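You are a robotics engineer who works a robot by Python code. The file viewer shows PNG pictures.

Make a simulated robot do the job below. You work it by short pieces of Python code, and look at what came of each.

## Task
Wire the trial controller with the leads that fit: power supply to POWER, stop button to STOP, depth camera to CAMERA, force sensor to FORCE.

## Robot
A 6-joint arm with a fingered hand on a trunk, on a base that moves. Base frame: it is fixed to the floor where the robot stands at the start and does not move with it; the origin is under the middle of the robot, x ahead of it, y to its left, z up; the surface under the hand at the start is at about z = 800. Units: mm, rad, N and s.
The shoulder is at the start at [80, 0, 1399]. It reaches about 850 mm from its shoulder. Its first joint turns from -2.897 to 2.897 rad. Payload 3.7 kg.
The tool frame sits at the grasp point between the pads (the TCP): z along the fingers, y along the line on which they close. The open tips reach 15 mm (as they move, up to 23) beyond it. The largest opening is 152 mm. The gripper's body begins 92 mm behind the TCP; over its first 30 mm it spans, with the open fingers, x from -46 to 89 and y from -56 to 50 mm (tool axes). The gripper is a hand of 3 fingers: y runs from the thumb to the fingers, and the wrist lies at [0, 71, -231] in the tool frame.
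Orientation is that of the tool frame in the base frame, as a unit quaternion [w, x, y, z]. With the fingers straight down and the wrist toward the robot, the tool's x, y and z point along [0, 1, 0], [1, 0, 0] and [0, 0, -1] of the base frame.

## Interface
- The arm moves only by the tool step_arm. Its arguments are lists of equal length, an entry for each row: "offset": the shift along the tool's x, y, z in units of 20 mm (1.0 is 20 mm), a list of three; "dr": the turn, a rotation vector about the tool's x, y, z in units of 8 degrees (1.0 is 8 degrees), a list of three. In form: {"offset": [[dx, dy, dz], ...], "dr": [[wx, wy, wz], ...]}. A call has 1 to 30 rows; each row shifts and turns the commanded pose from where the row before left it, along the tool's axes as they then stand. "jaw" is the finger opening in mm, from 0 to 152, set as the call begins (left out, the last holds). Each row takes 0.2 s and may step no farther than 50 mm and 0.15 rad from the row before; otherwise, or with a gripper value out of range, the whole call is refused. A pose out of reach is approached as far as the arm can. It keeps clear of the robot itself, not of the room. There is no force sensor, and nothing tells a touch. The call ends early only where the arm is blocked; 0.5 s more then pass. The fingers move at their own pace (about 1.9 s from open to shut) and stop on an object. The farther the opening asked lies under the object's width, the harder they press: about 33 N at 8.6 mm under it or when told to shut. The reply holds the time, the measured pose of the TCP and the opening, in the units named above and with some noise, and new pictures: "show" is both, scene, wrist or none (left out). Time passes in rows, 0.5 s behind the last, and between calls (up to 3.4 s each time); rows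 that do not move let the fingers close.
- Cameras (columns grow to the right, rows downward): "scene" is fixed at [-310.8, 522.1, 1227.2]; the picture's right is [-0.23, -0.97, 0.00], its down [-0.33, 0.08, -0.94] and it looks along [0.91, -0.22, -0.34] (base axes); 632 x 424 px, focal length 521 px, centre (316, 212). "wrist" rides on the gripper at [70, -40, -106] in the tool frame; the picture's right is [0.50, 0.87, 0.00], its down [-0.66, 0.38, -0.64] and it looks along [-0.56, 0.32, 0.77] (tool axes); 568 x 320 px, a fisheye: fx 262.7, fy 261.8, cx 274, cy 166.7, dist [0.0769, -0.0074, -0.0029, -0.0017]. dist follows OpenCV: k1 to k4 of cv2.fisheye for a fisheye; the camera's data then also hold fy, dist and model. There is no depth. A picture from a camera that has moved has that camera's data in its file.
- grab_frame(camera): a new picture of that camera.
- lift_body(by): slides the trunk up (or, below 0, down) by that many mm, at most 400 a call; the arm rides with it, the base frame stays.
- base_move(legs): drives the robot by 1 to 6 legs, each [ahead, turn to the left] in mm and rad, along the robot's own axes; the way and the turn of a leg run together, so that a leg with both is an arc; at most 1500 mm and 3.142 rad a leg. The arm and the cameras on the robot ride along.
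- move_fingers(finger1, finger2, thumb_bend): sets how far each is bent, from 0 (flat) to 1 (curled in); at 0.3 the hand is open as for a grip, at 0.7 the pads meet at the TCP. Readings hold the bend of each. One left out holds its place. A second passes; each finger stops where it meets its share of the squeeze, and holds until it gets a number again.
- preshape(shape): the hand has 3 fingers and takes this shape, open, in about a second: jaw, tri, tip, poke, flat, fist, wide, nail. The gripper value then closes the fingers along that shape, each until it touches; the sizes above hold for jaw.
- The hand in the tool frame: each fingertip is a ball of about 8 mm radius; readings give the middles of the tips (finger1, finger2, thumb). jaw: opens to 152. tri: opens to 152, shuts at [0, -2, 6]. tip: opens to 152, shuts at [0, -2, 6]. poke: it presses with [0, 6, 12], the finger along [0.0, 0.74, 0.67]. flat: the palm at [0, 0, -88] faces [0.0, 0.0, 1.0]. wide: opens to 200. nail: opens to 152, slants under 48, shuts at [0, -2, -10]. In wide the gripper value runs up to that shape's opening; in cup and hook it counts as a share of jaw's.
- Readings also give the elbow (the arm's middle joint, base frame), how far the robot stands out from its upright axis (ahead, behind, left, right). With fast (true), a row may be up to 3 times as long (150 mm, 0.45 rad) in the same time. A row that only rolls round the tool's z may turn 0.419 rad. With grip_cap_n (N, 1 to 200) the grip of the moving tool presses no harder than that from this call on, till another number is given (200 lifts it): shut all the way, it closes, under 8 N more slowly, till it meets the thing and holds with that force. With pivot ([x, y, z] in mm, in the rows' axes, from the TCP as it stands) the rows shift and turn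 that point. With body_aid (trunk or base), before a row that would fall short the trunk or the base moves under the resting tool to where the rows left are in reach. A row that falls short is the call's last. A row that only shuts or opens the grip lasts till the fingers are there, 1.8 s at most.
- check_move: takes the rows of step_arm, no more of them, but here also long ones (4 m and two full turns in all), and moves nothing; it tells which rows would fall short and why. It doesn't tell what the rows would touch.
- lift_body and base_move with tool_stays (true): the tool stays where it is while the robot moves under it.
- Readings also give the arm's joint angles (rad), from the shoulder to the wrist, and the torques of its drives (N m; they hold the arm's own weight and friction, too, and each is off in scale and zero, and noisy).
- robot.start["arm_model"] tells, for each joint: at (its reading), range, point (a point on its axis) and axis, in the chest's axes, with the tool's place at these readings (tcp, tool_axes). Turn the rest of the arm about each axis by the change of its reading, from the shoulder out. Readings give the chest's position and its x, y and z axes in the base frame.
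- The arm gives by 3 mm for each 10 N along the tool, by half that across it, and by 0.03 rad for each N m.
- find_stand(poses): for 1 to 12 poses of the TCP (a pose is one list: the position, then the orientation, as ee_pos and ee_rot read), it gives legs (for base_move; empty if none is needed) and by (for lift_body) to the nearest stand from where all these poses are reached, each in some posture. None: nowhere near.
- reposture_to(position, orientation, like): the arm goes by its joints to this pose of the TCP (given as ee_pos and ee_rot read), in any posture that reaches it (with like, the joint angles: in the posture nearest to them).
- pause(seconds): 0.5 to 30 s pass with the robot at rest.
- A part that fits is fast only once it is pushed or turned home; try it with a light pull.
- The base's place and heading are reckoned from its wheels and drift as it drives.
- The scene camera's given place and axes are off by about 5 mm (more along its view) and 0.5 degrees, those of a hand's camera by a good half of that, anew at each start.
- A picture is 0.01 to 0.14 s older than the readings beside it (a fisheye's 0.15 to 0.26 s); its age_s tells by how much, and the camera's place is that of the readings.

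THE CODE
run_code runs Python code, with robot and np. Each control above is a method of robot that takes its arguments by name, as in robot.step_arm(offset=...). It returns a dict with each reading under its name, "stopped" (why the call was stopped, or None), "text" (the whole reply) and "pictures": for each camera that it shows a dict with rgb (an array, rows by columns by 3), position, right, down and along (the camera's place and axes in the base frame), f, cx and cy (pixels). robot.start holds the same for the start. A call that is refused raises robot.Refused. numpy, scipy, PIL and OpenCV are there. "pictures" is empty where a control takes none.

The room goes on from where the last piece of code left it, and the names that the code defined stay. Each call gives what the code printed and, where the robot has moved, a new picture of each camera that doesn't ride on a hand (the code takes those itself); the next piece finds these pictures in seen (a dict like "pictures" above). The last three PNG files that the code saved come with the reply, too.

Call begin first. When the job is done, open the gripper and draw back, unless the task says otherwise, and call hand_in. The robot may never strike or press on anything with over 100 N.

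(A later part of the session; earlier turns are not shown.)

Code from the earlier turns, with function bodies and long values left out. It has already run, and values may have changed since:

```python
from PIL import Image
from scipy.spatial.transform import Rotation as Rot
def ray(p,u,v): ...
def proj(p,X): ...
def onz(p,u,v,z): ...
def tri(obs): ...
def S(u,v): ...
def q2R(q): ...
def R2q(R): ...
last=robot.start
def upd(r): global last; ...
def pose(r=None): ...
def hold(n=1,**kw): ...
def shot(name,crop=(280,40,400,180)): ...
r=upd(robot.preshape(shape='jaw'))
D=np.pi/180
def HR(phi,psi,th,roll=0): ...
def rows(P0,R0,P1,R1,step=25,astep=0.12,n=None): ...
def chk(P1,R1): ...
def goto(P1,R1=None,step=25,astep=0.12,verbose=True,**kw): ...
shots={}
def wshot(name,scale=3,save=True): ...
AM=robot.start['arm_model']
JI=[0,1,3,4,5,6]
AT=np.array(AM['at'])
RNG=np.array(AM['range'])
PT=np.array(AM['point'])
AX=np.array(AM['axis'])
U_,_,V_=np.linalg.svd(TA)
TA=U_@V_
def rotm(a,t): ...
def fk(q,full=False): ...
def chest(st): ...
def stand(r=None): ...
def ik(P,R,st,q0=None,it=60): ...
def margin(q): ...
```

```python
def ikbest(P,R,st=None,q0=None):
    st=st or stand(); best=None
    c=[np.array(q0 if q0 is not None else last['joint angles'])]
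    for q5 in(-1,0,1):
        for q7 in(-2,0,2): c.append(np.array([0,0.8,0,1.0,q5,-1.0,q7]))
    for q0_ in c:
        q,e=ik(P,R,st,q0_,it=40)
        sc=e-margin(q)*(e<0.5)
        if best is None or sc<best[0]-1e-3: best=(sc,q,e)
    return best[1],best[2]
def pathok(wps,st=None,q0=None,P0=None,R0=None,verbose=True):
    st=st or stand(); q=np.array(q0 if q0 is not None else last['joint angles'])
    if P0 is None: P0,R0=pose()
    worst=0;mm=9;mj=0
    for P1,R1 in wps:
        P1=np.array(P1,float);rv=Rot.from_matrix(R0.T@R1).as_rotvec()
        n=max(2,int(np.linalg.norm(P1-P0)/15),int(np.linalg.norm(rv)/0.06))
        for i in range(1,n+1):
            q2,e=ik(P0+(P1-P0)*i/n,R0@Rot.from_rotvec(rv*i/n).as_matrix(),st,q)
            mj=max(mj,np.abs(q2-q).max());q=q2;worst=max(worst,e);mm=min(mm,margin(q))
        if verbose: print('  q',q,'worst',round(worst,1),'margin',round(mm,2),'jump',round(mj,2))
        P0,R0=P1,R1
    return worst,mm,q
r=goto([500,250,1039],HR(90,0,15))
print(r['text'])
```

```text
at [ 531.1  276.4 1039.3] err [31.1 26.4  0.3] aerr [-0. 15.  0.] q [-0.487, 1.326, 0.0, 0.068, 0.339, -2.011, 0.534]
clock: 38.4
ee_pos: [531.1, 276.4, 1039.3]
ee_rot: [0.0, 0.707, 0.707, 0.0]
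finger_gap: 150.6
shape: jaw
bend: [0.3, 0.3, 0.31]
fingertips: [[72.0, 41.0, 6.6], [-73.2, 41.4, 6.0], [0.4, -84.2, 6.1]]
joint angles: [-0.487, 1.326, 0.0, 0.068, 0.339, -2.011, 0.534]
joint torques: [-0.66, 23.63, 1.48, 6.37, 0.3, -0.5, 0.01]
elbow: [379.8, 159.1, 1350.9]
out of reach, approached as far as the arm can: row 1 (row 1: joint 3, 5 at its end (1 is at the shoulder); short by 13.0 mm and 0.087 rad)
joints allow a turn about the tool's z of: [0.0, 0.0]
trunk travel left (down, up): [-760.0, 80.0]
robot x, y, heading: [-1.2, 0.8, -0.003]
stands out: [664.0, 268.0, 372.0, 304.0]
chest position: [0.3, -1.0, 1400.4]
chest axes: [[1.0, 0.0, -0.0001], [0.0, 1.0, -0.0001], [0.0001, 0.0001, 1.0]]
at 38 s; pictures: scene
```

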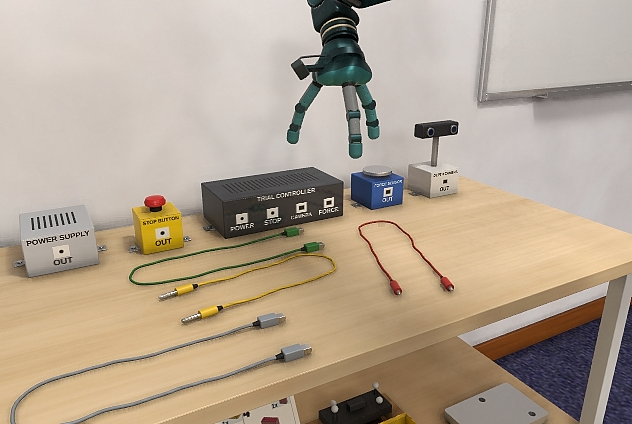

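```python
P0,R0=pose()
pathok([([500,250,1039],HR(90,0,15))])
for P,R in [([531,276,1020],R0),([510,266,1039],R0),([531,276,1039],HR(90,0,8)),([531,276,1010],HR(90,0,8)),([531,276,1060],HR(90,0,8)),([560,290,1039],HR(90,0,15))]:
    print(P,chk(P,R)['text'].split('\n')[0]); pathok([(P,R)])
```

```text
q [-0.47  1.37  0.    0.06  2.5  -2.01 -3.  ] worst 622.6 margin 0.0 jump 3.54
[531, 276, 1020] every row is in reach
  q [-0.49  1.23  0.    0.22  0.35 -2.01  0.55] worst 14.0 margin 0.0 jump 0.09
[510, 266, 1039] would fall short: row 1 (row 1: joint 3, 5 at its end (1 is at the shoulder); short by 23.0 mm and 0.0 rad; no clear posture reaches the last pose from here; with body_aid the robot looks for a place from which the rows are in reach)
  q [-0.45  1.12  0.    0.5   2.74 -1.85 -2.92] worst 614.6 margin 0.07 jump 3.46
[531, 276, 1039] would fall short: row 1 (row 1: joint 3, 5 at its end (1 is at the shoulder); short by 1.0 mm and 0.14 rad; no clear posture reaches the last pose from here; with body_aid the robot looks for a place from which the rows are in reach)
  q [-0.45  1.13  0.    0.54  2.73 -1.84 -2.91] worst 619.3 margin 0.08 jump 3.46
[531, 276, 1010] would fall short: row 1 (row 1: joint 3, 5 at its end (1 is at the shoulder); short by 26.0 mm and 0.122 rad; no clear posture reaches the last pose from here; with body_aid the robot looks for a place from which the rows are in reach)
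  q [-0.46  1.14  0.    0.43  2.68 -1.86 -2.91] worst 644.2 margin 0.08 jump 3.46
[531, 276, 1060] would fall short: row 1 (row 1: joint 3, 5 at its end (1 is at the shoulder); short by 20.0 mm and 0.14 rad; no clear posture reaches the last pose from here; with body_aid the robot looks for a place from which the rows are in reach)
  q [-0.44  1.12  0.    0.6   2.54 -1.87 -2.89] worst 595.6 margin 0.08 jump 3.45
[560, 290, 1039] would fall short: row 1, 2 (row 1: joint 3, 5 at its end (1 is at the shoulder); short by 12.0 mm and 0.105 rad; no clear posture reaches the last pose from here; with body_aid the robot looks for a place from which the rows are in reach)
  q [-0.46  1.35  0.    0.11  2.69 -2.01 -3.  ] worst 639.4 margin 0.0 jump 3.54
at 38 s; pictures: scene
```

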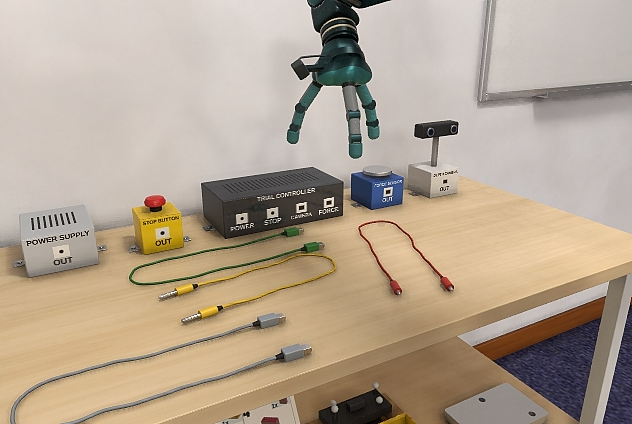

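```python
def ik(P,R,st,q0=None,it=60):
    c,Rc=chest(st);Pc=Rc.T@(np.asarray(P,float)-c);Rr=Rc.T@R
    q=np.array(q0 if q0 is not None else last['joint angles'],float)
    lo=RNG[JI,0];hi=RNG[JI,1]
    for k in range(it):
        p_,R_,pts,axs=fk(q,True)
        e=np.r_[Pc-p_,200*Rot.from_matrix(Rr@R_.T).as_rotvec()]
        if np.linalg.norm(e)<0.1:break
        J=np.vstack([np.cross(axs,p_-pts).T,200*axs.T])
        lam=20+20*np.linalg.norm(e)
        free=np.ones(6,bool)
        for _ in range(3):
            Jf=J*free
            dq=np.linalg.solve(Jf.T@Jf+lam*np.eye(6),Jf.T@e)
            bad=((q[JI]<=lo+1e-9)&(dq<0))|((q[JI]>=hi-1e-9)&(dq>0))
            if not bad.any():break
            free&=~bad
        dq*=min(1,0.4/max(1e-9,np.abs(dq).max()))
        q[JI]+=dq; q=np.clip(q,RNG[:,0],RNG[:,1])
        if np.abs(dq).max()<1e-5:break
    return q,np.linalg.norm(e)
qup=np.array([-0.4,0.8,0,1.2,0,-1.0,0])
for P,R in [([500,250,1039],HR(90,0,10)),([480,240,1039],HR(90,15,15)),([500,250,1039],HR(120,15,15))]:
    print(ik(P,R,stand(),qup))
q,e=ik([500,250,1039],HR(90,10,15),stand(),qup);print(q,e)
r=upd(robot.reposture_to(position=[500,250,1039],orientation=R2q(HR(90,10,15)),like=q.tolist()))
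print(r['text'])
```

```text
(array([-0.51,  1.33,  0.  ,  0.03,  0.27, -2.  ,  0.55]), np.float64(47.95013490370814))
(array([-0.56,  0.35,  0.  ,  1.74,  0.15, -2.01,  0.42]), np.float64(122.76229852234452))
(array([-0.6 ,  0.51,  0.  ,  1.48, -0.32, -2.01, -0.34]), np.float64(116.44695371829518))
[-0.53  1.33  0.    0.03  0.16 -2.    0.39] 59.25093751765464
Traceback (most recent call last):
  File "code9", line 27, in <module>
    r=upd(robot.reposture_to(position=[500,250,1039],orientation=R2q(HR(90,10,15)),like=q.tolist()))
          ~~~~~~~~~~~~~~~~~~^^^^^^^^^^^^^^^^^^^^^^^^^^^^^^^^^^^^^^^^^^^^^^^^^^^^^^^^^^^^^^^^^^^^^^^
Refused: it found no way there; nothing moved
at 38 s; pictures: scene
```

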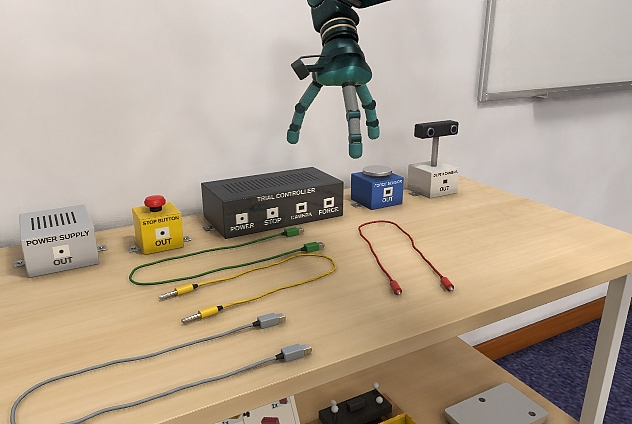

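```python
PSI=15.0
def T(a,b,z): return np.array([a*np.cos(PSI*D)-b*np.sin(PSI*D),a*np.sin(PSI*D)+b*np.cos(PSI*D),z])
def toT(X): return np.array([X[0]*np.cos(PSI*D)+X[1]*np.sin(PSI*D),-X[0]*np.sin(PSI*D)+X[1]*np.cos(PSI*D),X[2]])
def ikbest(P,R,st=None,q0=None):
    st=st or stand(); best=None
    c=[]
    for q5 in(-1,1):
        for q7 in(-2,0,2): c.append(np.array([0,0.8,0,1.0,q5,-1.0,q7]))
    for q0_ in c:
        q,e=ik(P,R,st,q0_,it=40)
        sc=e if e>0.5 else -margin(q)
        if best is None or sc<best[0]-1e-3: best=(sc,q,e)
        if e<0.5 and margin(q)>0.3 and q[5]<0: break
    return best[1],best[2]
for z in [1400,1300,1200]:
  for nm,phi,th in [('B',-30,30),('A',90,30),('C',210,30),('sv',150,30)]:
    for b in [0,150,-150]:
        q,e=ikbest(T(770,b,850),HR(phi,15,th),(0,0,15*D,z));print(z,nm,b,q,round(e,1))
```

```text
1400 B 0 [ 0.09  0.95  0.    0.04 -1.72  0.59 -2.39] 51.0
1400 B 150 [-0.18  0.98  0.    0.03 -1.6   0.4  -2.35] 56.1
1400 B -150 [ 0.33  0.75  0.    0.5   1.17 -0.8   0.93] 72.7
1400 A 0 [-0.    0.85  0.    0.48 -0.   -1.29  0.  ] 82.3
1400 A 150 [-0.23  0.83  0.    0.52  0.05 -1.27  0.19] 93.7
1400 A -150 [ 0.23  0.83  0.    0.52 -0.05 -1.27 -0.19] 93.6
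1400 C 0 [-0.09  0.95  0.    0.04  1.72  0.59  2.39] 51.0
1400 C 150 [-0.33  0.75  0.    0.5  -1.17 -0.8  -0.93] 72.8
1400 C -150 [0.18 0.98 0.   0.03 1.6  0.4  2.36] 56.0
1400 sv 0 [-0.08  1.02  0.    0.03 -0.68 -0.94 -0.45] 73.0
1400 sv 150 [-0.3   1.02  0.    0.03  2.48  0.96  2.87] 92.4
1400 sv -150 [ 0.16  0.79  0.    0.52 -0.63 -1.   -0.77] 76.5
1300 B 0 [ 0.11  1.02  0.    0.22 -1.99  0.75 -2.03] 2.1
1300 B 150 [-0.16  1.01  0.    0.24 -2.06  0.52 -1.84] 5.3
1300 B -150 [ 0.36  1.12  0.    0.03 -1.94  0.87 -2.26] 31.2
1300 A 0 [-0.    1.01  0.    0.48 -0.   -1.53  0.  ] 49.0
1300 A 150 [-0.23  1.    0.    0.49  0.04 -1.49  0.21] 60.9
1300 A -150 [ 0.23  1.    0.    0.49 -0.04 -1.49 -0.21] 60.8
1300 C 0 [-0.11  1.01  0.    0.25  2.01  0.76  2.01] 2.1
1300 C 150 [-0.36  1.11  0.    0.03  1.94  0.87  2.26] 31.2
1300 C -150 [0.16 1.01 0.   0.23 2.05 0.52 1.84] 5.2
1300 sv 0 [-0.09  0.97  0.    0.49 -0.59 -1.34 -0.69] 36.1
1300 sv 150 [-0.32  1.18  0.    0.03 -0.6  -1.21 -0.37] 58.0
1300 sv -150 [0.16 1.13 0.   0.1  2.48 0.96 2.4 ] 38.3
1200 B 0 [ 0.11  0.88  0.    0.92  0.79 -1.08  1.69] 0.0
1200 B 150 [-0.16  0.89  0.    0.88  0.6  -0.89  1.92] 0.0
1200 B -150 [ 0.37  1.19  0.    0.24  1.05 -1.06  1.17] 0.2
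1200 A 0 [-0.    1.36  0.    0.04 -0.   -1.51  0.  ] 30.0
1200 A 150 [-0.23  1.36  0.    0.03  0.04 -1.46  0.22] 41.6
1200 A -150 [ 0.23  1.36  0.    0.03 -0.04 -1.46 -0.22] 41.6
1200 C 0 [-0.11  0.88  0.    0.92 -0.79 -1.08 -1.69] 0.0
1200 C 150 [-0.37  1.19  0.    0.24 -1.05 -1.06 -1.17] 0.2
1200 C -150 [ 0.16  0.89  0.    0.88 -0.6  -0.9  -1.92] 0.0
1200 sv 0 [-0.1   1.31  0.    0.09 -0.61 -1.36 -0.67] 12.6
1200 sv 150 [-0.33  1.15  0.    0.47 -0.58 -1.59 -0.59] 36.1
1200 sv -150 [ 0.15  1.32  0.    0.07 -0.6  -1.2  -0.87] 15.7
at 38 s; pictures: none, as the robot has not moved
```

```python
P=[520,230,1040];R=HR(-30,15,25)
q,e=ikbest(P,R);print(q,e)
print(ik(P,R,stand(),[-0.4,0.3,0,1.5,0.6,-1.2,1.8]))
q,e=ik(P,R,stand(),[-0.4,0.3,0,1.5,0.6,-1.2,1.8])
if e<1:
    r=upd(robot.reposture_to(position=P,orientation=R2q(R),like=q.tolist()))
    print(r['text']); wshot('a1')
```

```text
[-0.4   0.32  0.    1.98  0.49 -1.43  2.24] 0.07737870805054009
(array([-0.4 ,  0.32,  0.  ,  1.98,  0.49, -1.43,  2.24]), np.float64(0.033684197246428585))
clock: 42.0
ee_pos: [520.5, 230.4, 1040.0]
ee_rot: [-0.085, 0.967, -0.126, 0.202]
finger_gap: 151.6
shape: jaw
bend: [0.3, 0.3, 0.3]
fingertips: [[72.0, 41.0, 6.6], [-73.2, 41.4, 6.0], [0.1, -85.0, 6.0]]
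joint angles: [-0.394, 0.311, 0.0, 1.981, 0.497, -1.421, 2.236]
joint torques: [-1.11, 14.22, 1.46, 6.85, 0.34, 0.53, -0.11]
elbow: [208.2, 52.5, 1088.8]
trunk travel left (down, up): [-760.0, 80.0]
robot x, y, heading: [-1.2, 0.8, -0.003]
stands out: [593.0, 268.0, 324.0, 304.0]
chest position: [-0.1, -0.3, 1403.3]
chest axes: [[1.0, 0.0, 0.0], [0.0, 1.0, 0.0], [0.0, 0.0, 1.0]]
at 43 s; pictures: scene, a1.png
```

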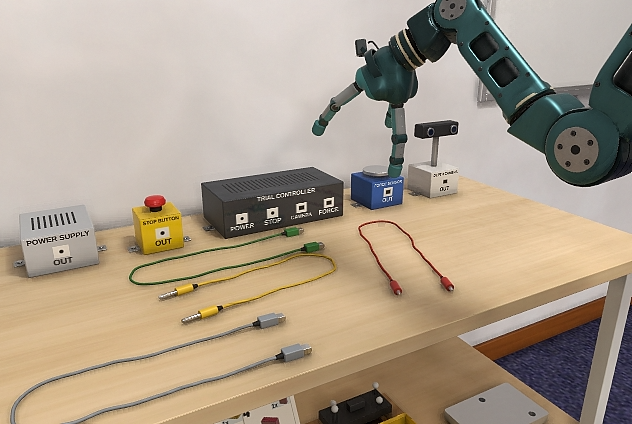

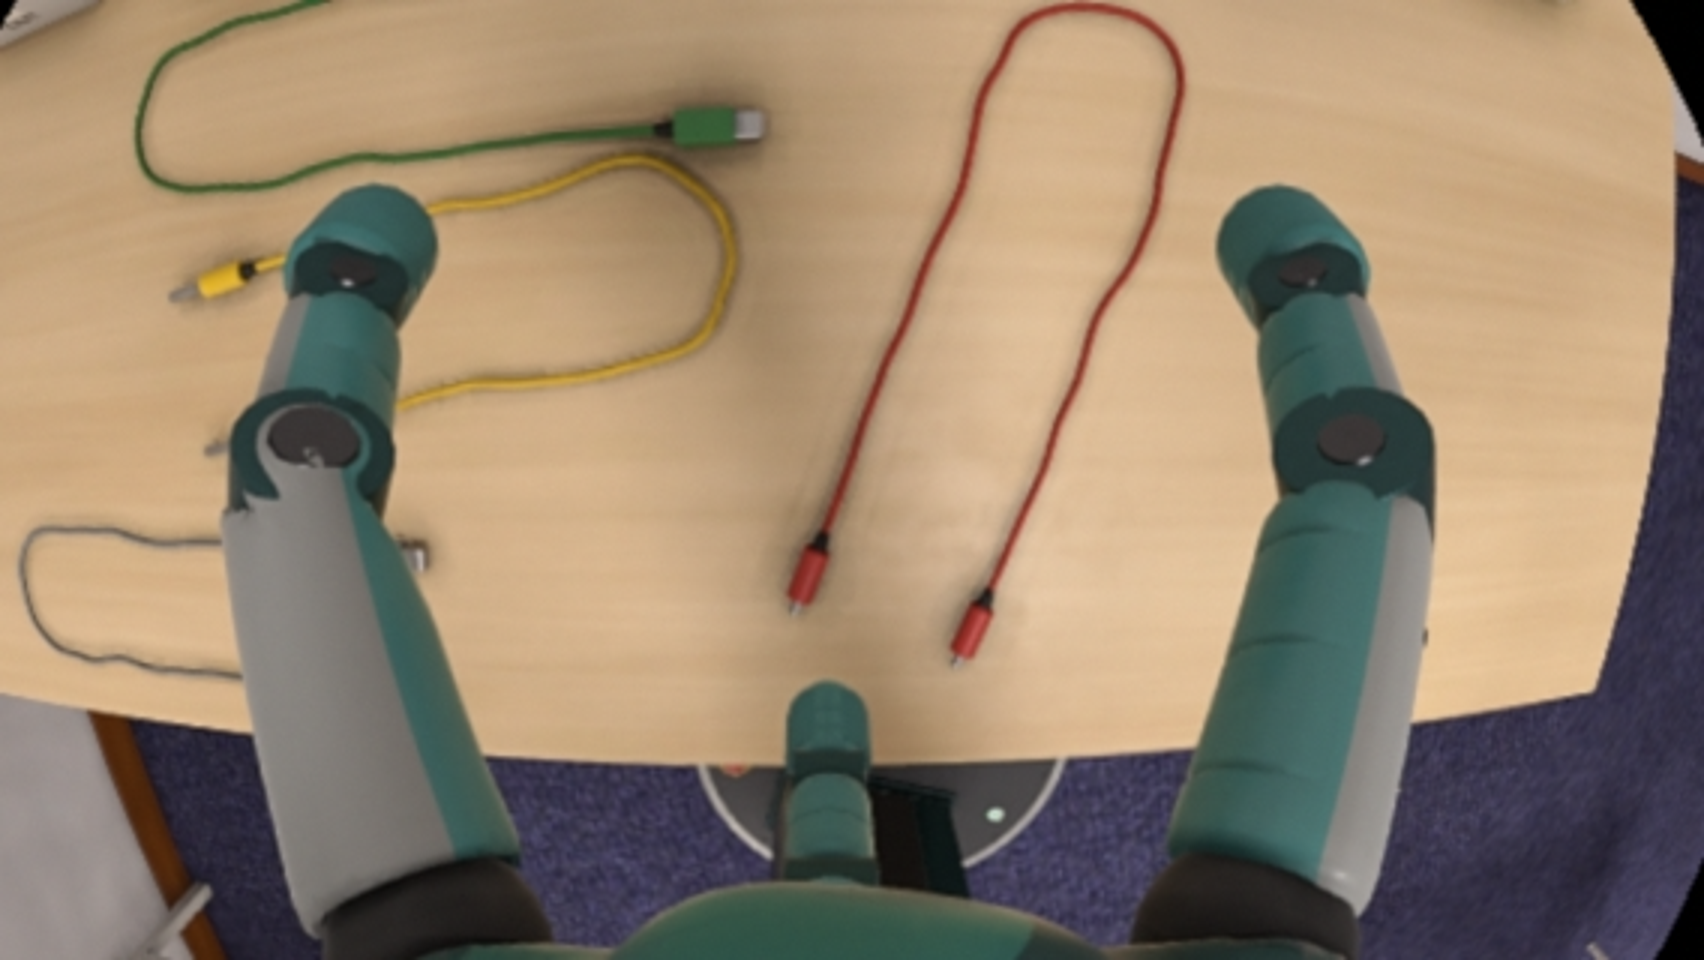

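```python
def elbow(q,st):
    c,Rc=chest(st); return Rc@fk(q,True)[2][2]+c
def pathok(wps,st=None,q0=None,P0=None,R0=None,verbose=True):
    st=st or stand(); q=np.array(q0 if q0 is not None else last['joint angles'])
    if P0 is None: P0,R0=pose()
    worst=0;mm=9;mj=0;ez=9999
    for P1,R1 in wps:
        P1=np.array(P1,float);rv=Rot.from_matrix(R0.T@R1).as_rotvec()
        n=max(2,int(np.linalg.norm(P1-P0)/15),int(np.linalg.norm(rv)/0.06))
        for i in range(1,n+1):
            q2,e=ik(P0+(P1-P0)*i/n,R0@Rot.from_rotvec(rv*i/n).as_matrix(),st,q)
            mj=max(mj,np.abs(q2-q).max());q=q2;worst=max(worst,e);mm=min(mm,margin(q));ez=min(ez,elbow(q,st)[2])
        if verbose: print('  q',q,'worst',round(worst,1),'margin',round(mm,2),'jump',round(mj,2),'elbow',toT(elbow(q,st)).round(),'min',round(ez))
        P0,R0=P1,R1
    return worst,mm,q
def go(P,R=None,**kw):
    if R is None: R=pose()[1]
    w,m,q=pathok([(P,R)],verbose=False)
    if w>1 or (q[3]<0.55) or elbow(q,stand())[2]<900:
        pathok([(P,R)]); raise RuntimeError('not ok')
    return goto(P,R,**kw)
r=goto(T(620,130,1020),HR(-30,15,25))
r=upd(robot.lift_body(by=-170,tool_stays=True));print(r['text'])
pathok([(T(720,130,930),HR(-30,15,35)),(T(700,130,900),HR(-30,15,45))])
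```

```text
at [ 564.   285.6 1019.6] err [-1.23 -0.44 -0.4 ] aerr [-0.18  0.38  0.05] q [-0.475, 0.45, 0.0, 1.658, 0.454, -1.241, 2.215]
clock: 46.6
ee_pos: [564.0, 285.4, 1019.9]
ee_rot: [-0.082, 0.969, -0.127, 0.197]
finger_gap: 151.6
shape: jaw
bend: [0.3, 0.3, 0.3]
fingertips: [[72.0, 41.0, 6.6], [-73.2, 41.4, 6.0], [0.1, -85.0, 6.0]]
joint angles: [-0.475, 0.761, 0.0, 1.854, 0.431, -1.696, 2.429]
joint torques: [-0.51, 18.72, 1.42, 5.62, 0.22, 0.53, -0.11]
elbow: [311.8, 119.0, 1006.6]
trunk travel left (down, up): [-590.0, 250.0]
robot x, y, heading: [-1.2, 0.8, -0.003]
stands out: [637.0, 268.0, 379.0, 304.0]
chest position: [-0.1, -0.4, 1229.4]
chest axes: [[1.0, 0.0, -0.0001], [0.0, 1.0, -0.0001], [0.0001, 0.0001, 1.0]]
  q [-0.45  0.71  0.    1.41  0.49 -1.11  2.09] worst 0.0 margin 0.37 jump 0.07 elbow [321.  24. 993.] min 991
  q [-0.47  0.51  0.    1.55  0.52 -0.9   1.96] worst 0.0 margin 0.37 jump 0.11 elbow [269.  19. 948.] min 948
at 47 s; pictures: scene
```

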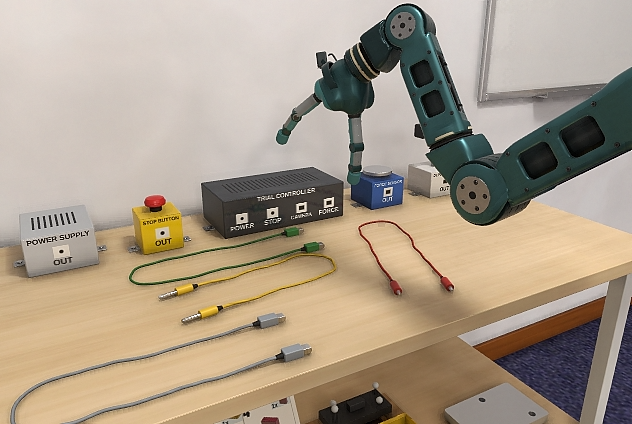

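```python
go(T(720,130,930),HR(-30,15,35)); wshot('a2')
go(T(720,130,905),HR(-30,15,52)); wshot('a3')
```

```text
at [663.9 311.3 928.8] err [ 2.08 -0.62 -1.2 ] aerr [-0.31  0.32 -0.48] q [-0.447, 0.71, 0.0, 1.403, 0.476, -1.108, 2.1]
at [660.7 311.9 906.2] err [-1.12 -0.02  1.2 ] aerr [ 0.18 -0.21  0.2 ] q [-0.463, 0.494, 0.0, 1.492, 0.609, -0.749, 1.799]
at 50 s; pictures: scene, a2.png, a3.png
```

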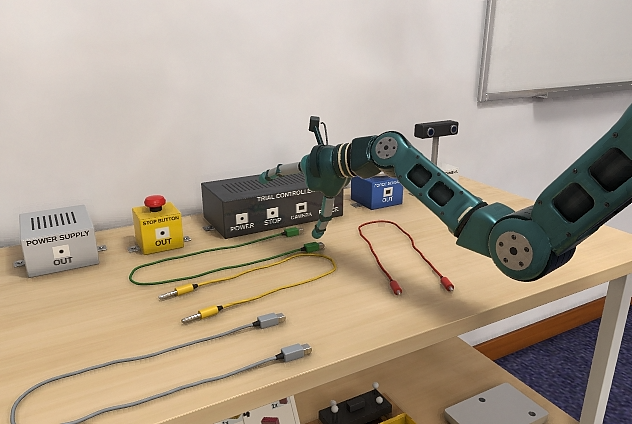

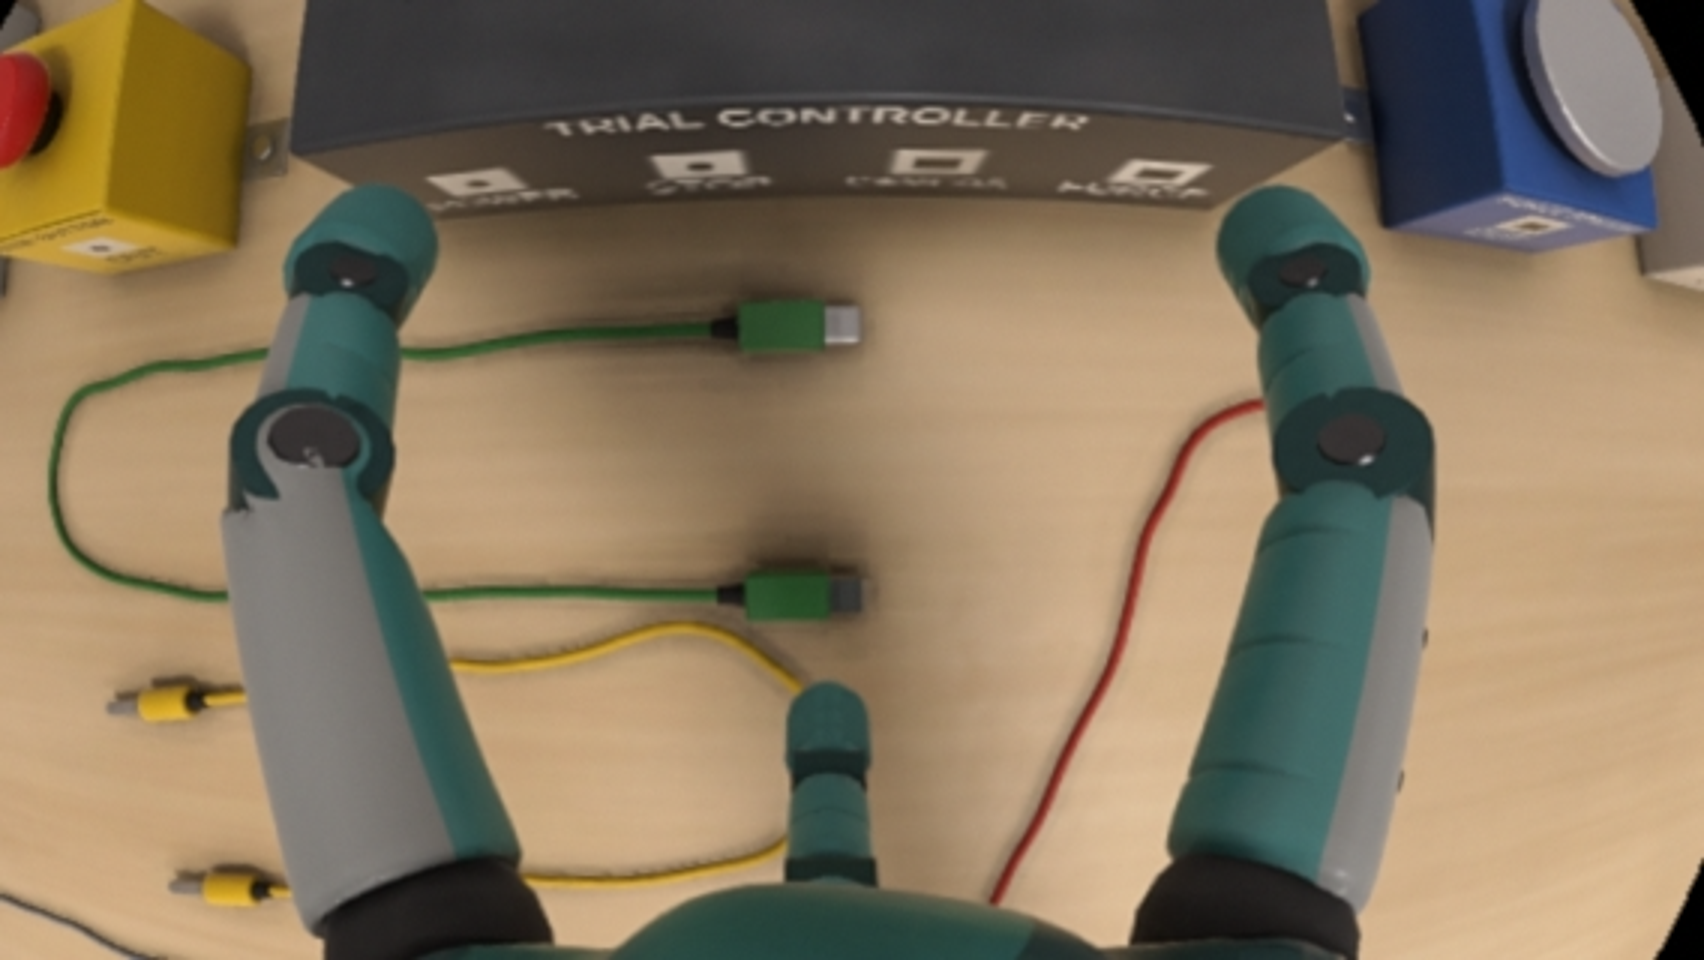

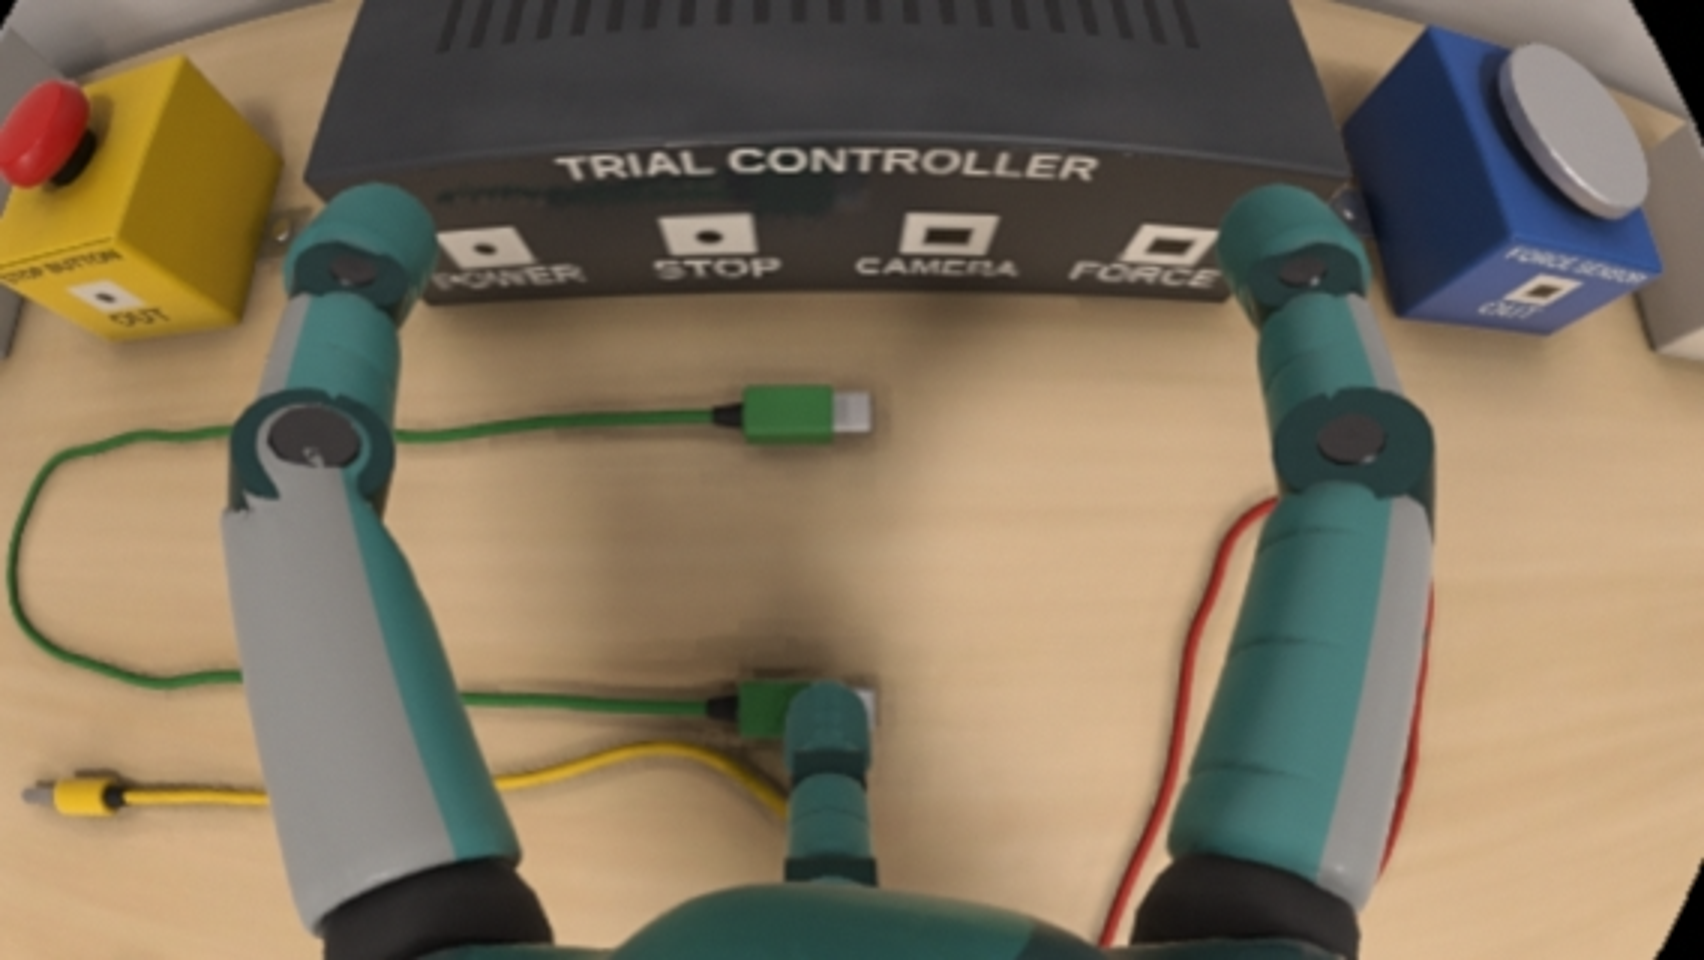

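```python
def wshot(name,scale=3,save=True,wait=0.5):
    if wait: upd(robot.pause(seconds=wait))
    r=robot.grab_frame(camera='wrist'); w=r['pictures']['wrist']
    w['P'],w['R']=pose(); shots[name]=w
    if save: Image.fromarray(w['rgb']).resize((568*scale,320*scale),Image.BICUBIC).save(name+'.png')
    return w
for n,(a,b) in dict(g1=((800,327),(790,411)),g1tip=((861,325),(871,412)),g1back=((740,326),(745,410)),g1fr=((825,326),(832,410)),stop=((700,166),(709,237)),cam=((937,164),(947,236)),force=((1164,173),(1171,247)),power=((477,183),(485,248))).items():
    X,e=tri([(shots['a2'],*S(*a)),(shots['a3'],*S(*b))]);print(n,toT(X),e)
go(T(650,130,960),HR(-30,15,30))
r=upd(robot.lift_body(by=130,tool_stays=True));print(r['chest position'],r['stopped'])
pathok([(T(500,300,900),HR(-30,15,20)),(T(580,380,900),HR(-30,15,20)),(T(470,60,900),HR(-30,15,20))])
```

```text
g1 [758.72 138.15 810.47] [2.8543359856404145, 2.854335985640695]
g1tip [760.39 115.99 804.11] [0.3514528953474349, 0.35145289534739843]
g1back [760.13 154.88 806.44] [0.08314511826795151, 0.08314511826802133]
g1fr [759.56 127.89 808.24] [0.5114849267123323, 0.5114849267123964]
stop [805.19 164.36 833.07] [0.3547185377186866, 0.35471853771865886]
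cam [804.56  94.93 835.31] [0.4055250023663384, 0.40552500236636846]
force [806.97  23.18 832.28] [0.8493363471106918, 0.8493363471107107]
power [804.55 234.12 833.68] [0.2535071476182327, 0.2535071476185353]
at [594.  293.1 959.5] err [-0.21 -0.7  -0.5 ] aerr [ 0.21 -0.14  0.04] q [-0.466, 0.632, 0.0, 1.751, 0.433, -1.408, 2.279]
[-0.8, 0.6, 1359.5] None
  q [-0.96  0.34  0.    1.58  0.08 -1.    2.66] worst 0.0 margin 0.34 jump 0.04 elbow [ 189.   74. 1049.] min 1049
  q [-0.98  0.73  0.    0.87  0.08 -0.7   2.66] worst 0.0 margin 0.34 jump 0.14 elbow [ 269.  147. 1130.] min 1049
  q [-0.33 -0.01  0.    2.05  0.57 -1.31  2.11] worst 0.0 margin 0.34 jump 0.14 elbow [ 109.  -18. 1018.] min 1018
at 54 s; pictures: scene
```

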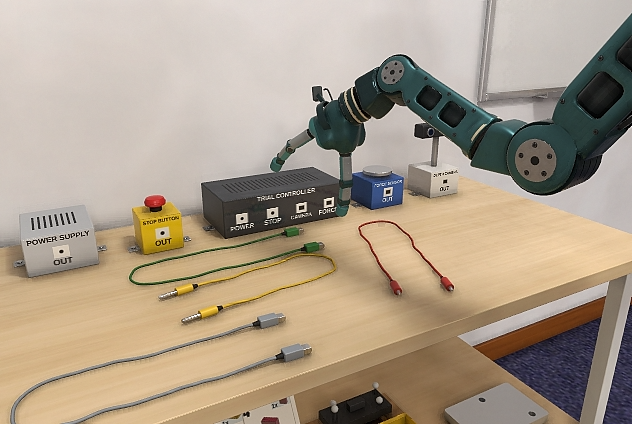

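```python
go(T(450,310,880),HR(-30,15,18)); wshot('a4')
go(T(590,390,880),HR(-30,15,22)); wshot('a5')
go(T(530,200,920),HR(-30,15,20))
go(T(480,60,880),HR(-30,15,15)); wshot('a6')
```

```text
at [354.6 416.6 879.3] err [ 0.17  0.69 -0.7 ] aerr [-0.34 -0.23 -0.19] q [-1.054, 0.258, 0.0, 1.634, -0.003, -1.005, 2.787]
at [468.1 529.4 881.5] err [-0.86 -0.01  1.5 ] aerr [-0.07  0.02  0.36] q [-0.988, 0.805, 0.0, 0.646, 0.066, -0.515, 2.646]
at [459.2 329.  918.4] err [-0.98 -1.36 -1.6 ] aerr [ 0.11 -0.33  0.18] q [-0.7, 0.267, 0.0, 1.759, 0.295, -1.152, 2.419]
at [446.3 183.2 881. ] err [-1.82  1.01  1.  ] aerr [-0.06  0.2  -0.18] q [-0.328, 0.061, 0.0, 1.929, 0.562, -1.342, 2.14]
at 65 s; pictures: scene, a4.png, a5.png, a6.png
```

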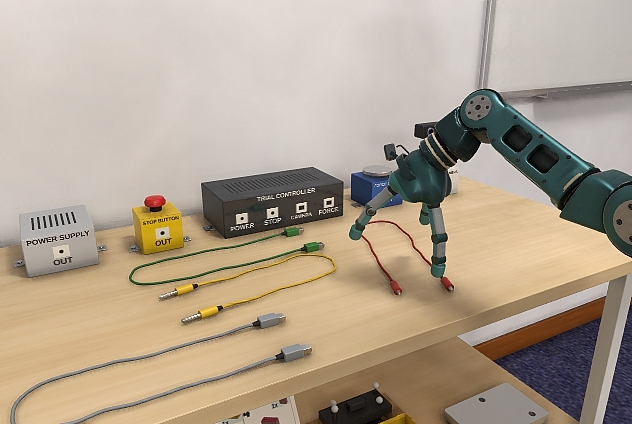

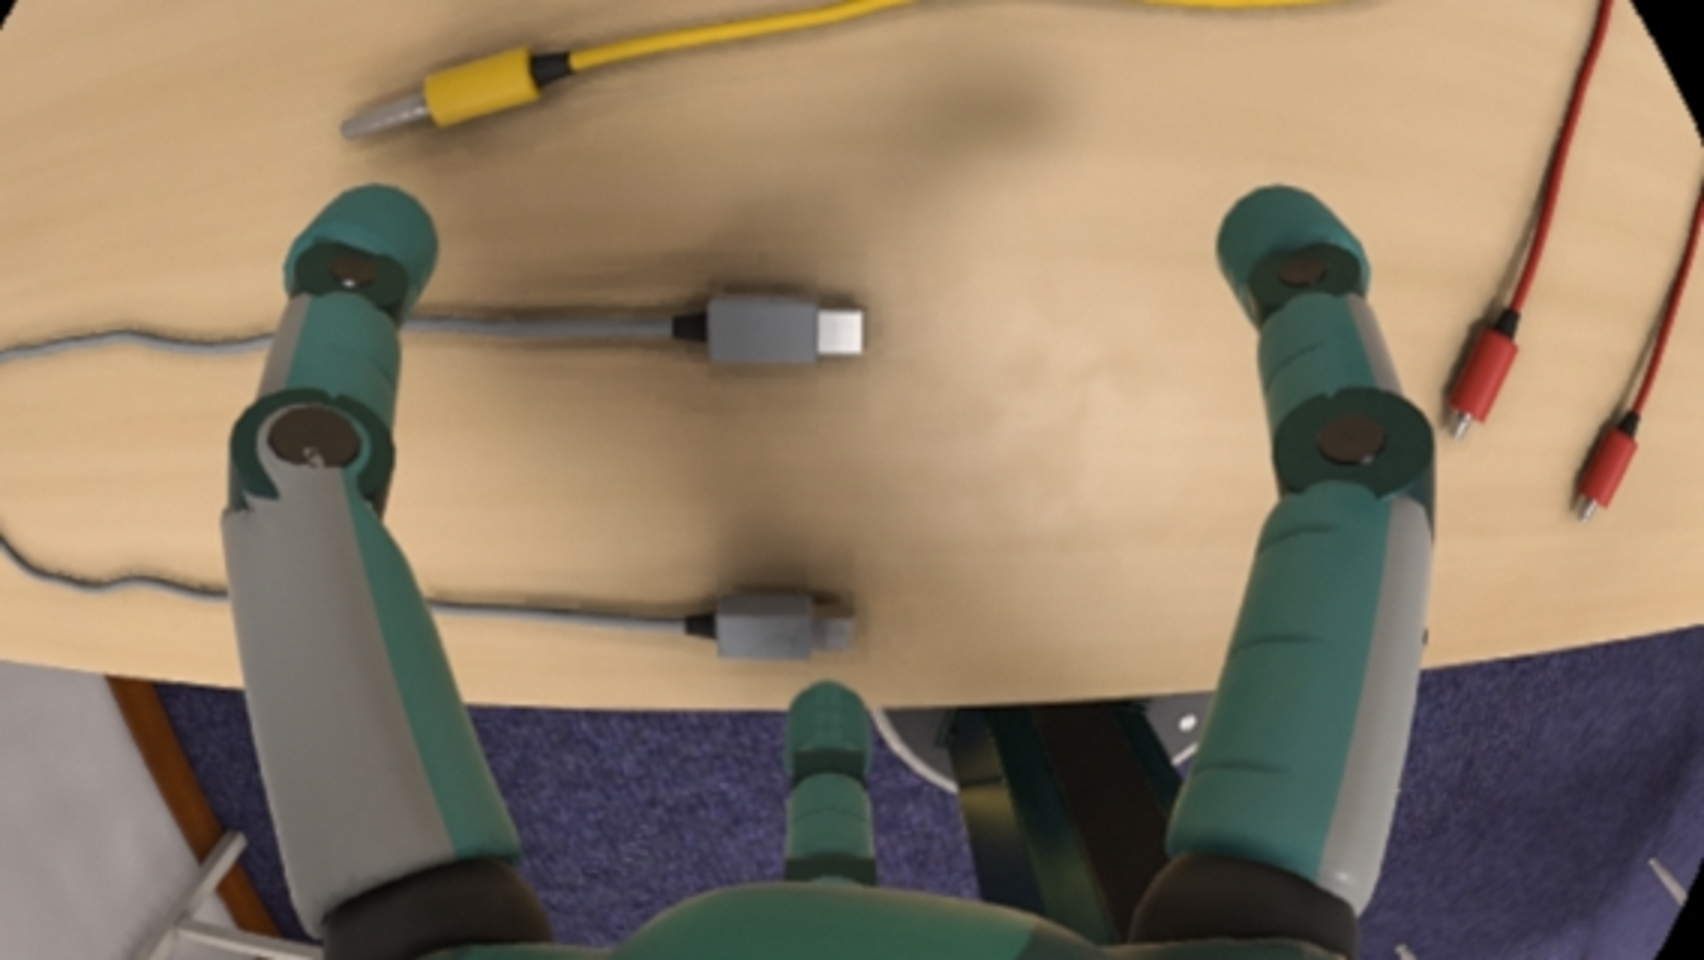

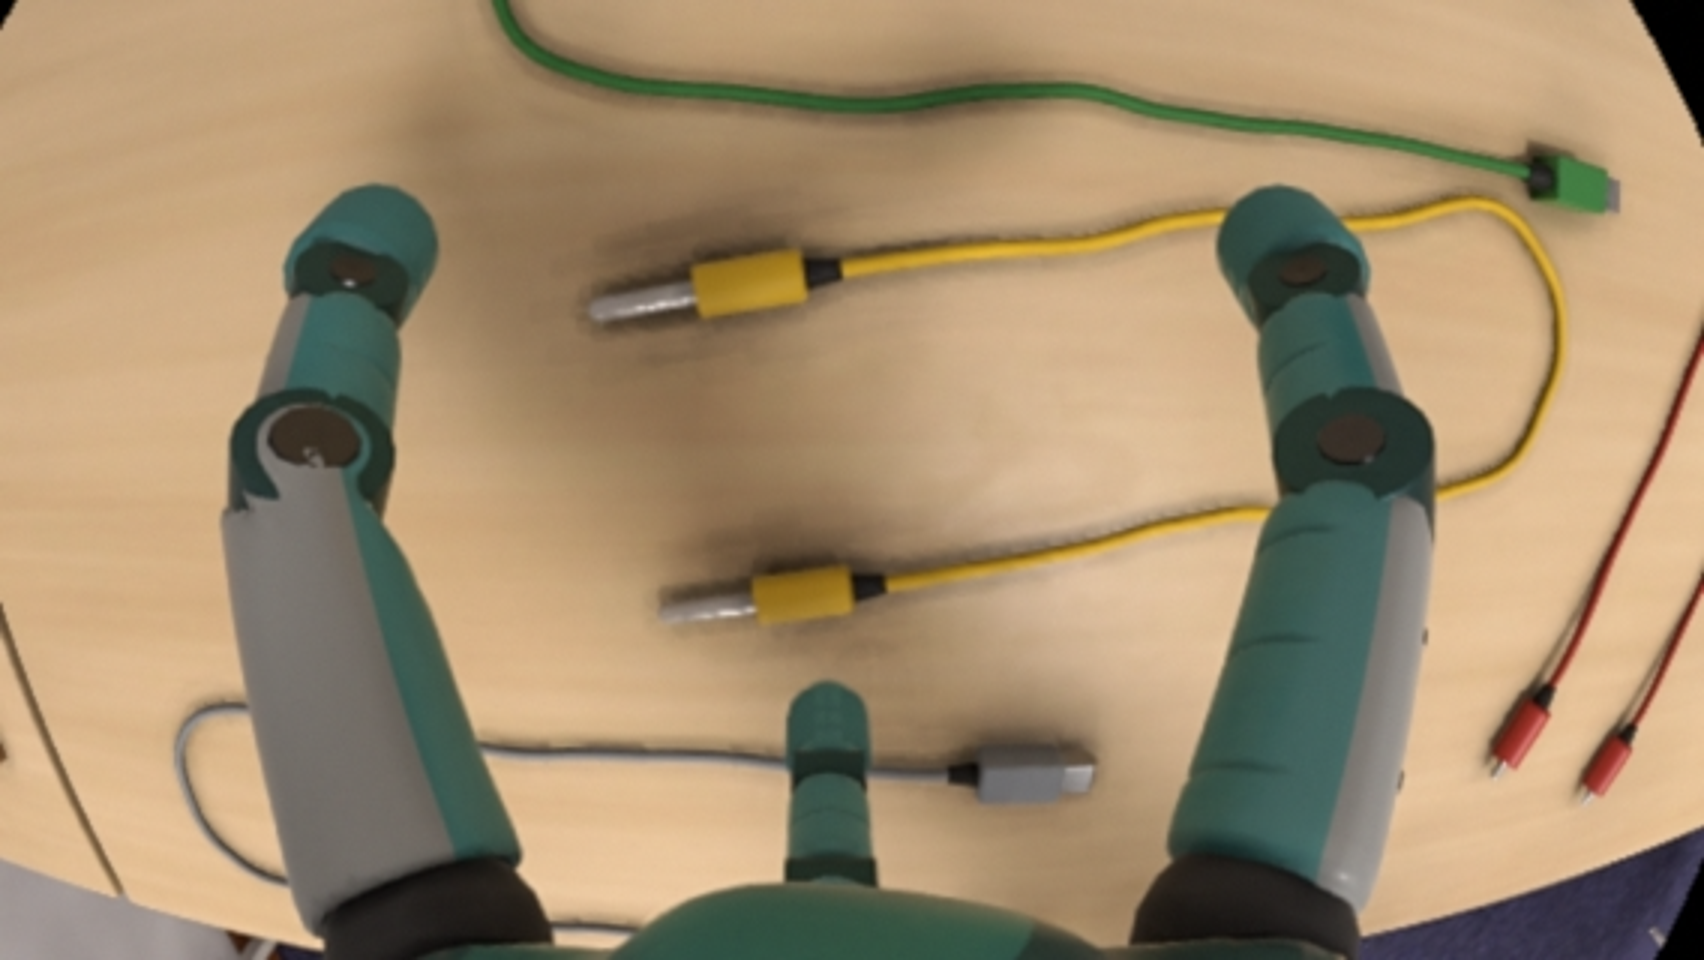

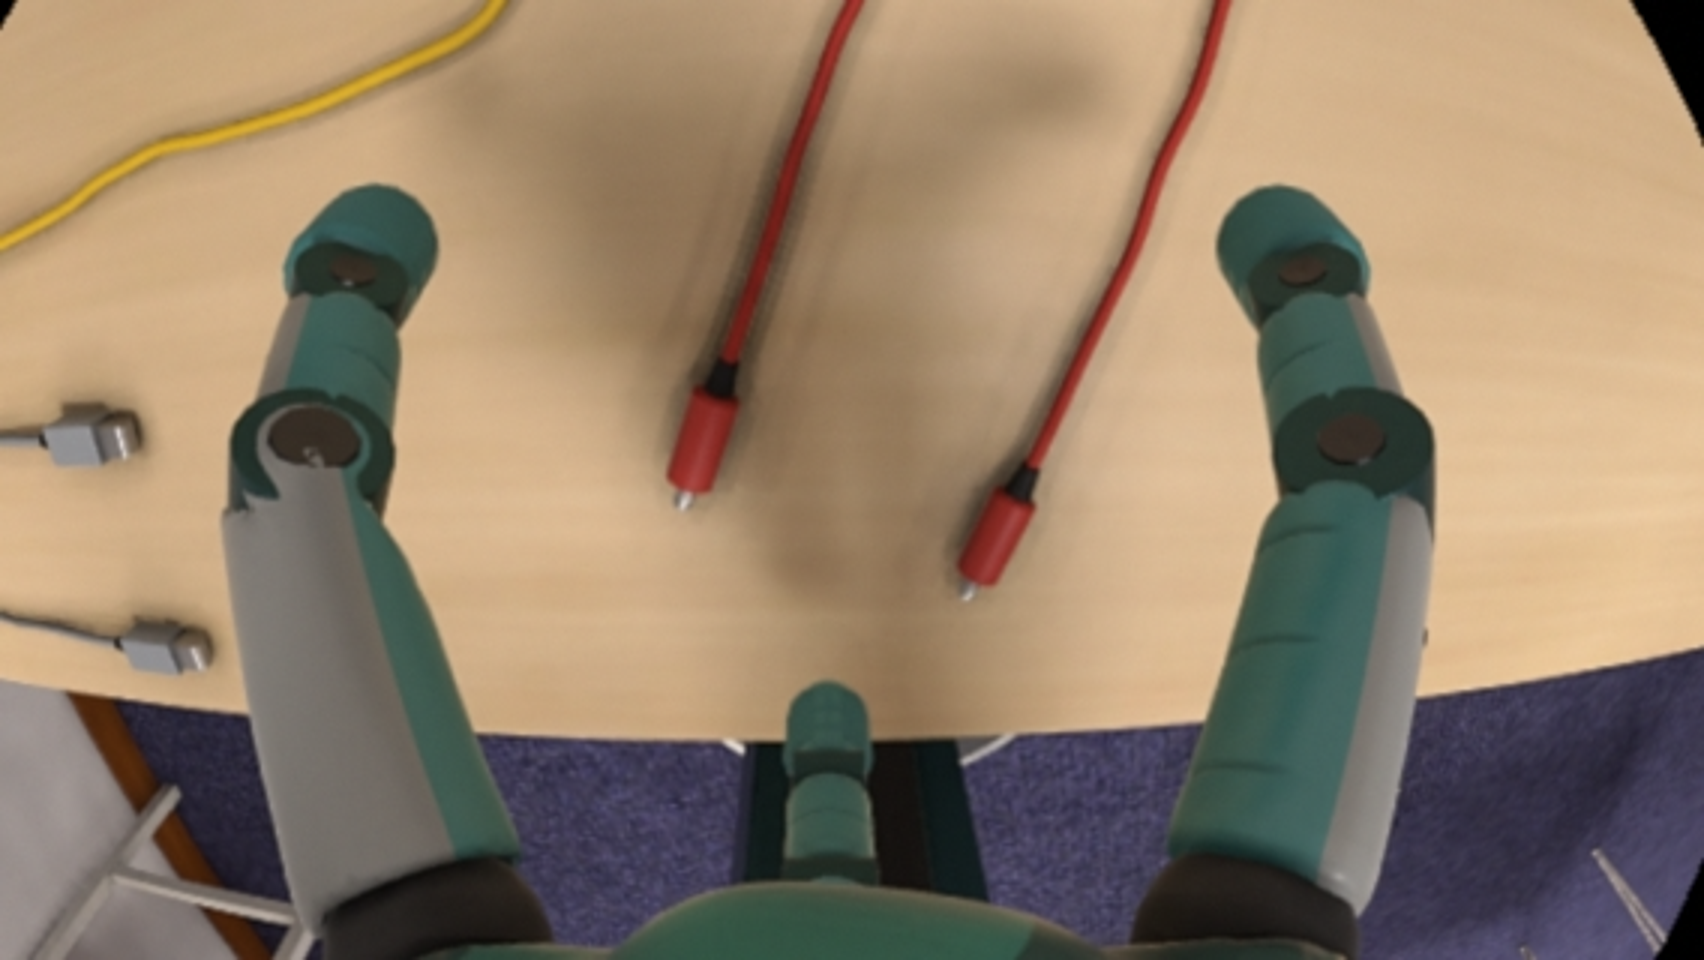

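```python
go(T(600,100,960),HR(-30,15,28))
r=upd(robot.lift_body(by=-110,tool_stays=True));print(r['chest position'],r['stopped'])
W=[(T(690,100,910),HR(20,15,40)),(T(680,130,900),HR(90,15,45)),(T(700,130,880),HR(150,15,35)),(T(710,60,880),HR(150,15,25)),(T(690,200,880),HR(150,15,25)),(T(700,130,900),HR(210,15,35))]
pathok(W)
```

```text
at [554.1 250.7 960.2] err [ 0.43 -1.18  0.2 ] aerr [-0.03 -0.27 -0.31] q [-0.415, 0.325, 0.0, 1.766, 0.503, -1.194, 2.128]
[0.3, 0.3, 1250.1] None
  q [-0.37  0.67  0.    1.41  0.6  -1.59  1.26] worst 0.0 margin 0.42 jump 0.07 elbow [ 316.    6. 1005.] min 968
  q [-0.56  0.77  0.    1.26 -0.03 -1.95  0.29] worst 0.0 margin 0.06 jump 0.07 elbow [ 328.   56. 1029.] min 968
  q [-0.65  0.94  0.    0.8  -0.63 -1.76 -0.59] worst 0.0 margin 0.05 jump 0.07 elbow [ 352.   92. 1078.] min 968
  q [-0.51  1.11  0.    0.49 -0.59 -1.7  -0.72] worst 0.1 margin 0.05 jump 0.13 elbow [ 390.   58. 1131.] min 968
  q [-0.74  1.31  0.    0.06 -0.53 -1.57 -0.39] worst 19.4 margin 0.02 jump 0.13 elbow [ 379.  134. 1195.] min 968
  q [-0.73  1.24  0.    0.03 -1.17 -1.22 -0.96] worst 47.5 margin 0.0 jump 0.2 elbow [ 376.  130. 1174.] min 968
at 69 s; pictures: scene
```

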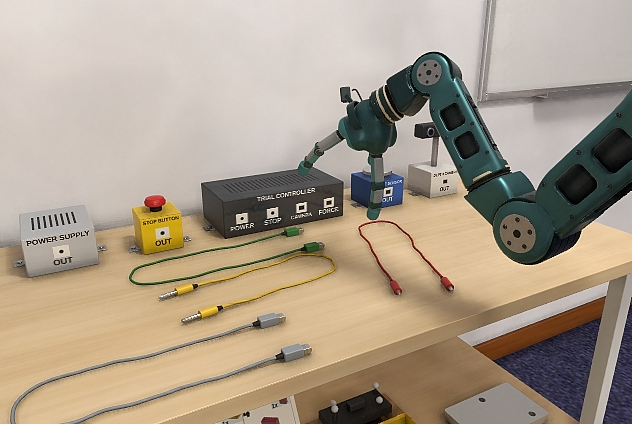

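```python
go(T(690,100,910),HR(20,15,40));wshot('b1',wait=1)
go(T(680,130,900),HR(90,15,46));wshot('b2',wait=1)
go(T(705,130,880),HR(150,15,38));wshot('b3',wait=1)
pathok([(T(710,50,880),HR(150,15,35)),(T(670,200,880),HR(150,15,32)),(T(680,100,900),HR(200,15,42))])
```

```text
at [641.7 276.2 908.9] err [ 1.09  1.02 -1.1 ] aerr [-0.29  0.38  0.07] q [-0.377, 0.682, 0.0, 1.393, 0.597, -1.588, 1.262]
at [624.3 302.2 899.7] err [ 1.12  0.63 -0.3 ] aerr [ 0.07 -0.21  0.29] q [-0.56, 0.754, 0.0, 1.283, -0.033, -1.932, 0.278]
at [646.8 307.6 879.9] err [-0.53 -0.44 -0.1 ] aerr [-0.05  0.01 -0.08] q [-0.654, 0.916, 0.0, 0.841, -0.651, -1.733, -0.565]
  q [-0.51  0.87  0.    0.96 -0.63 -1.74 -0.75] worst 0.0 margin 0.26 jump 0.04 elbow [ 352.   48. 1057.] min 1057
  q [-0.77  1.03  0.    0.64 -0.6  -1.81 -0.47] worst 0.0 margin 0.18 jump 0.07 elbow [ 348.  132. 1104.] min 1057
  q [-0.67  0.57  0.    1.41 -0.99 -1.39 -1.37] worst 0.0 margin 0.18 jump 0.08 elbow [275.  65. 983.] min 983
at 79 s; pictures: scene, b1.png, b2.png, b3.png
```

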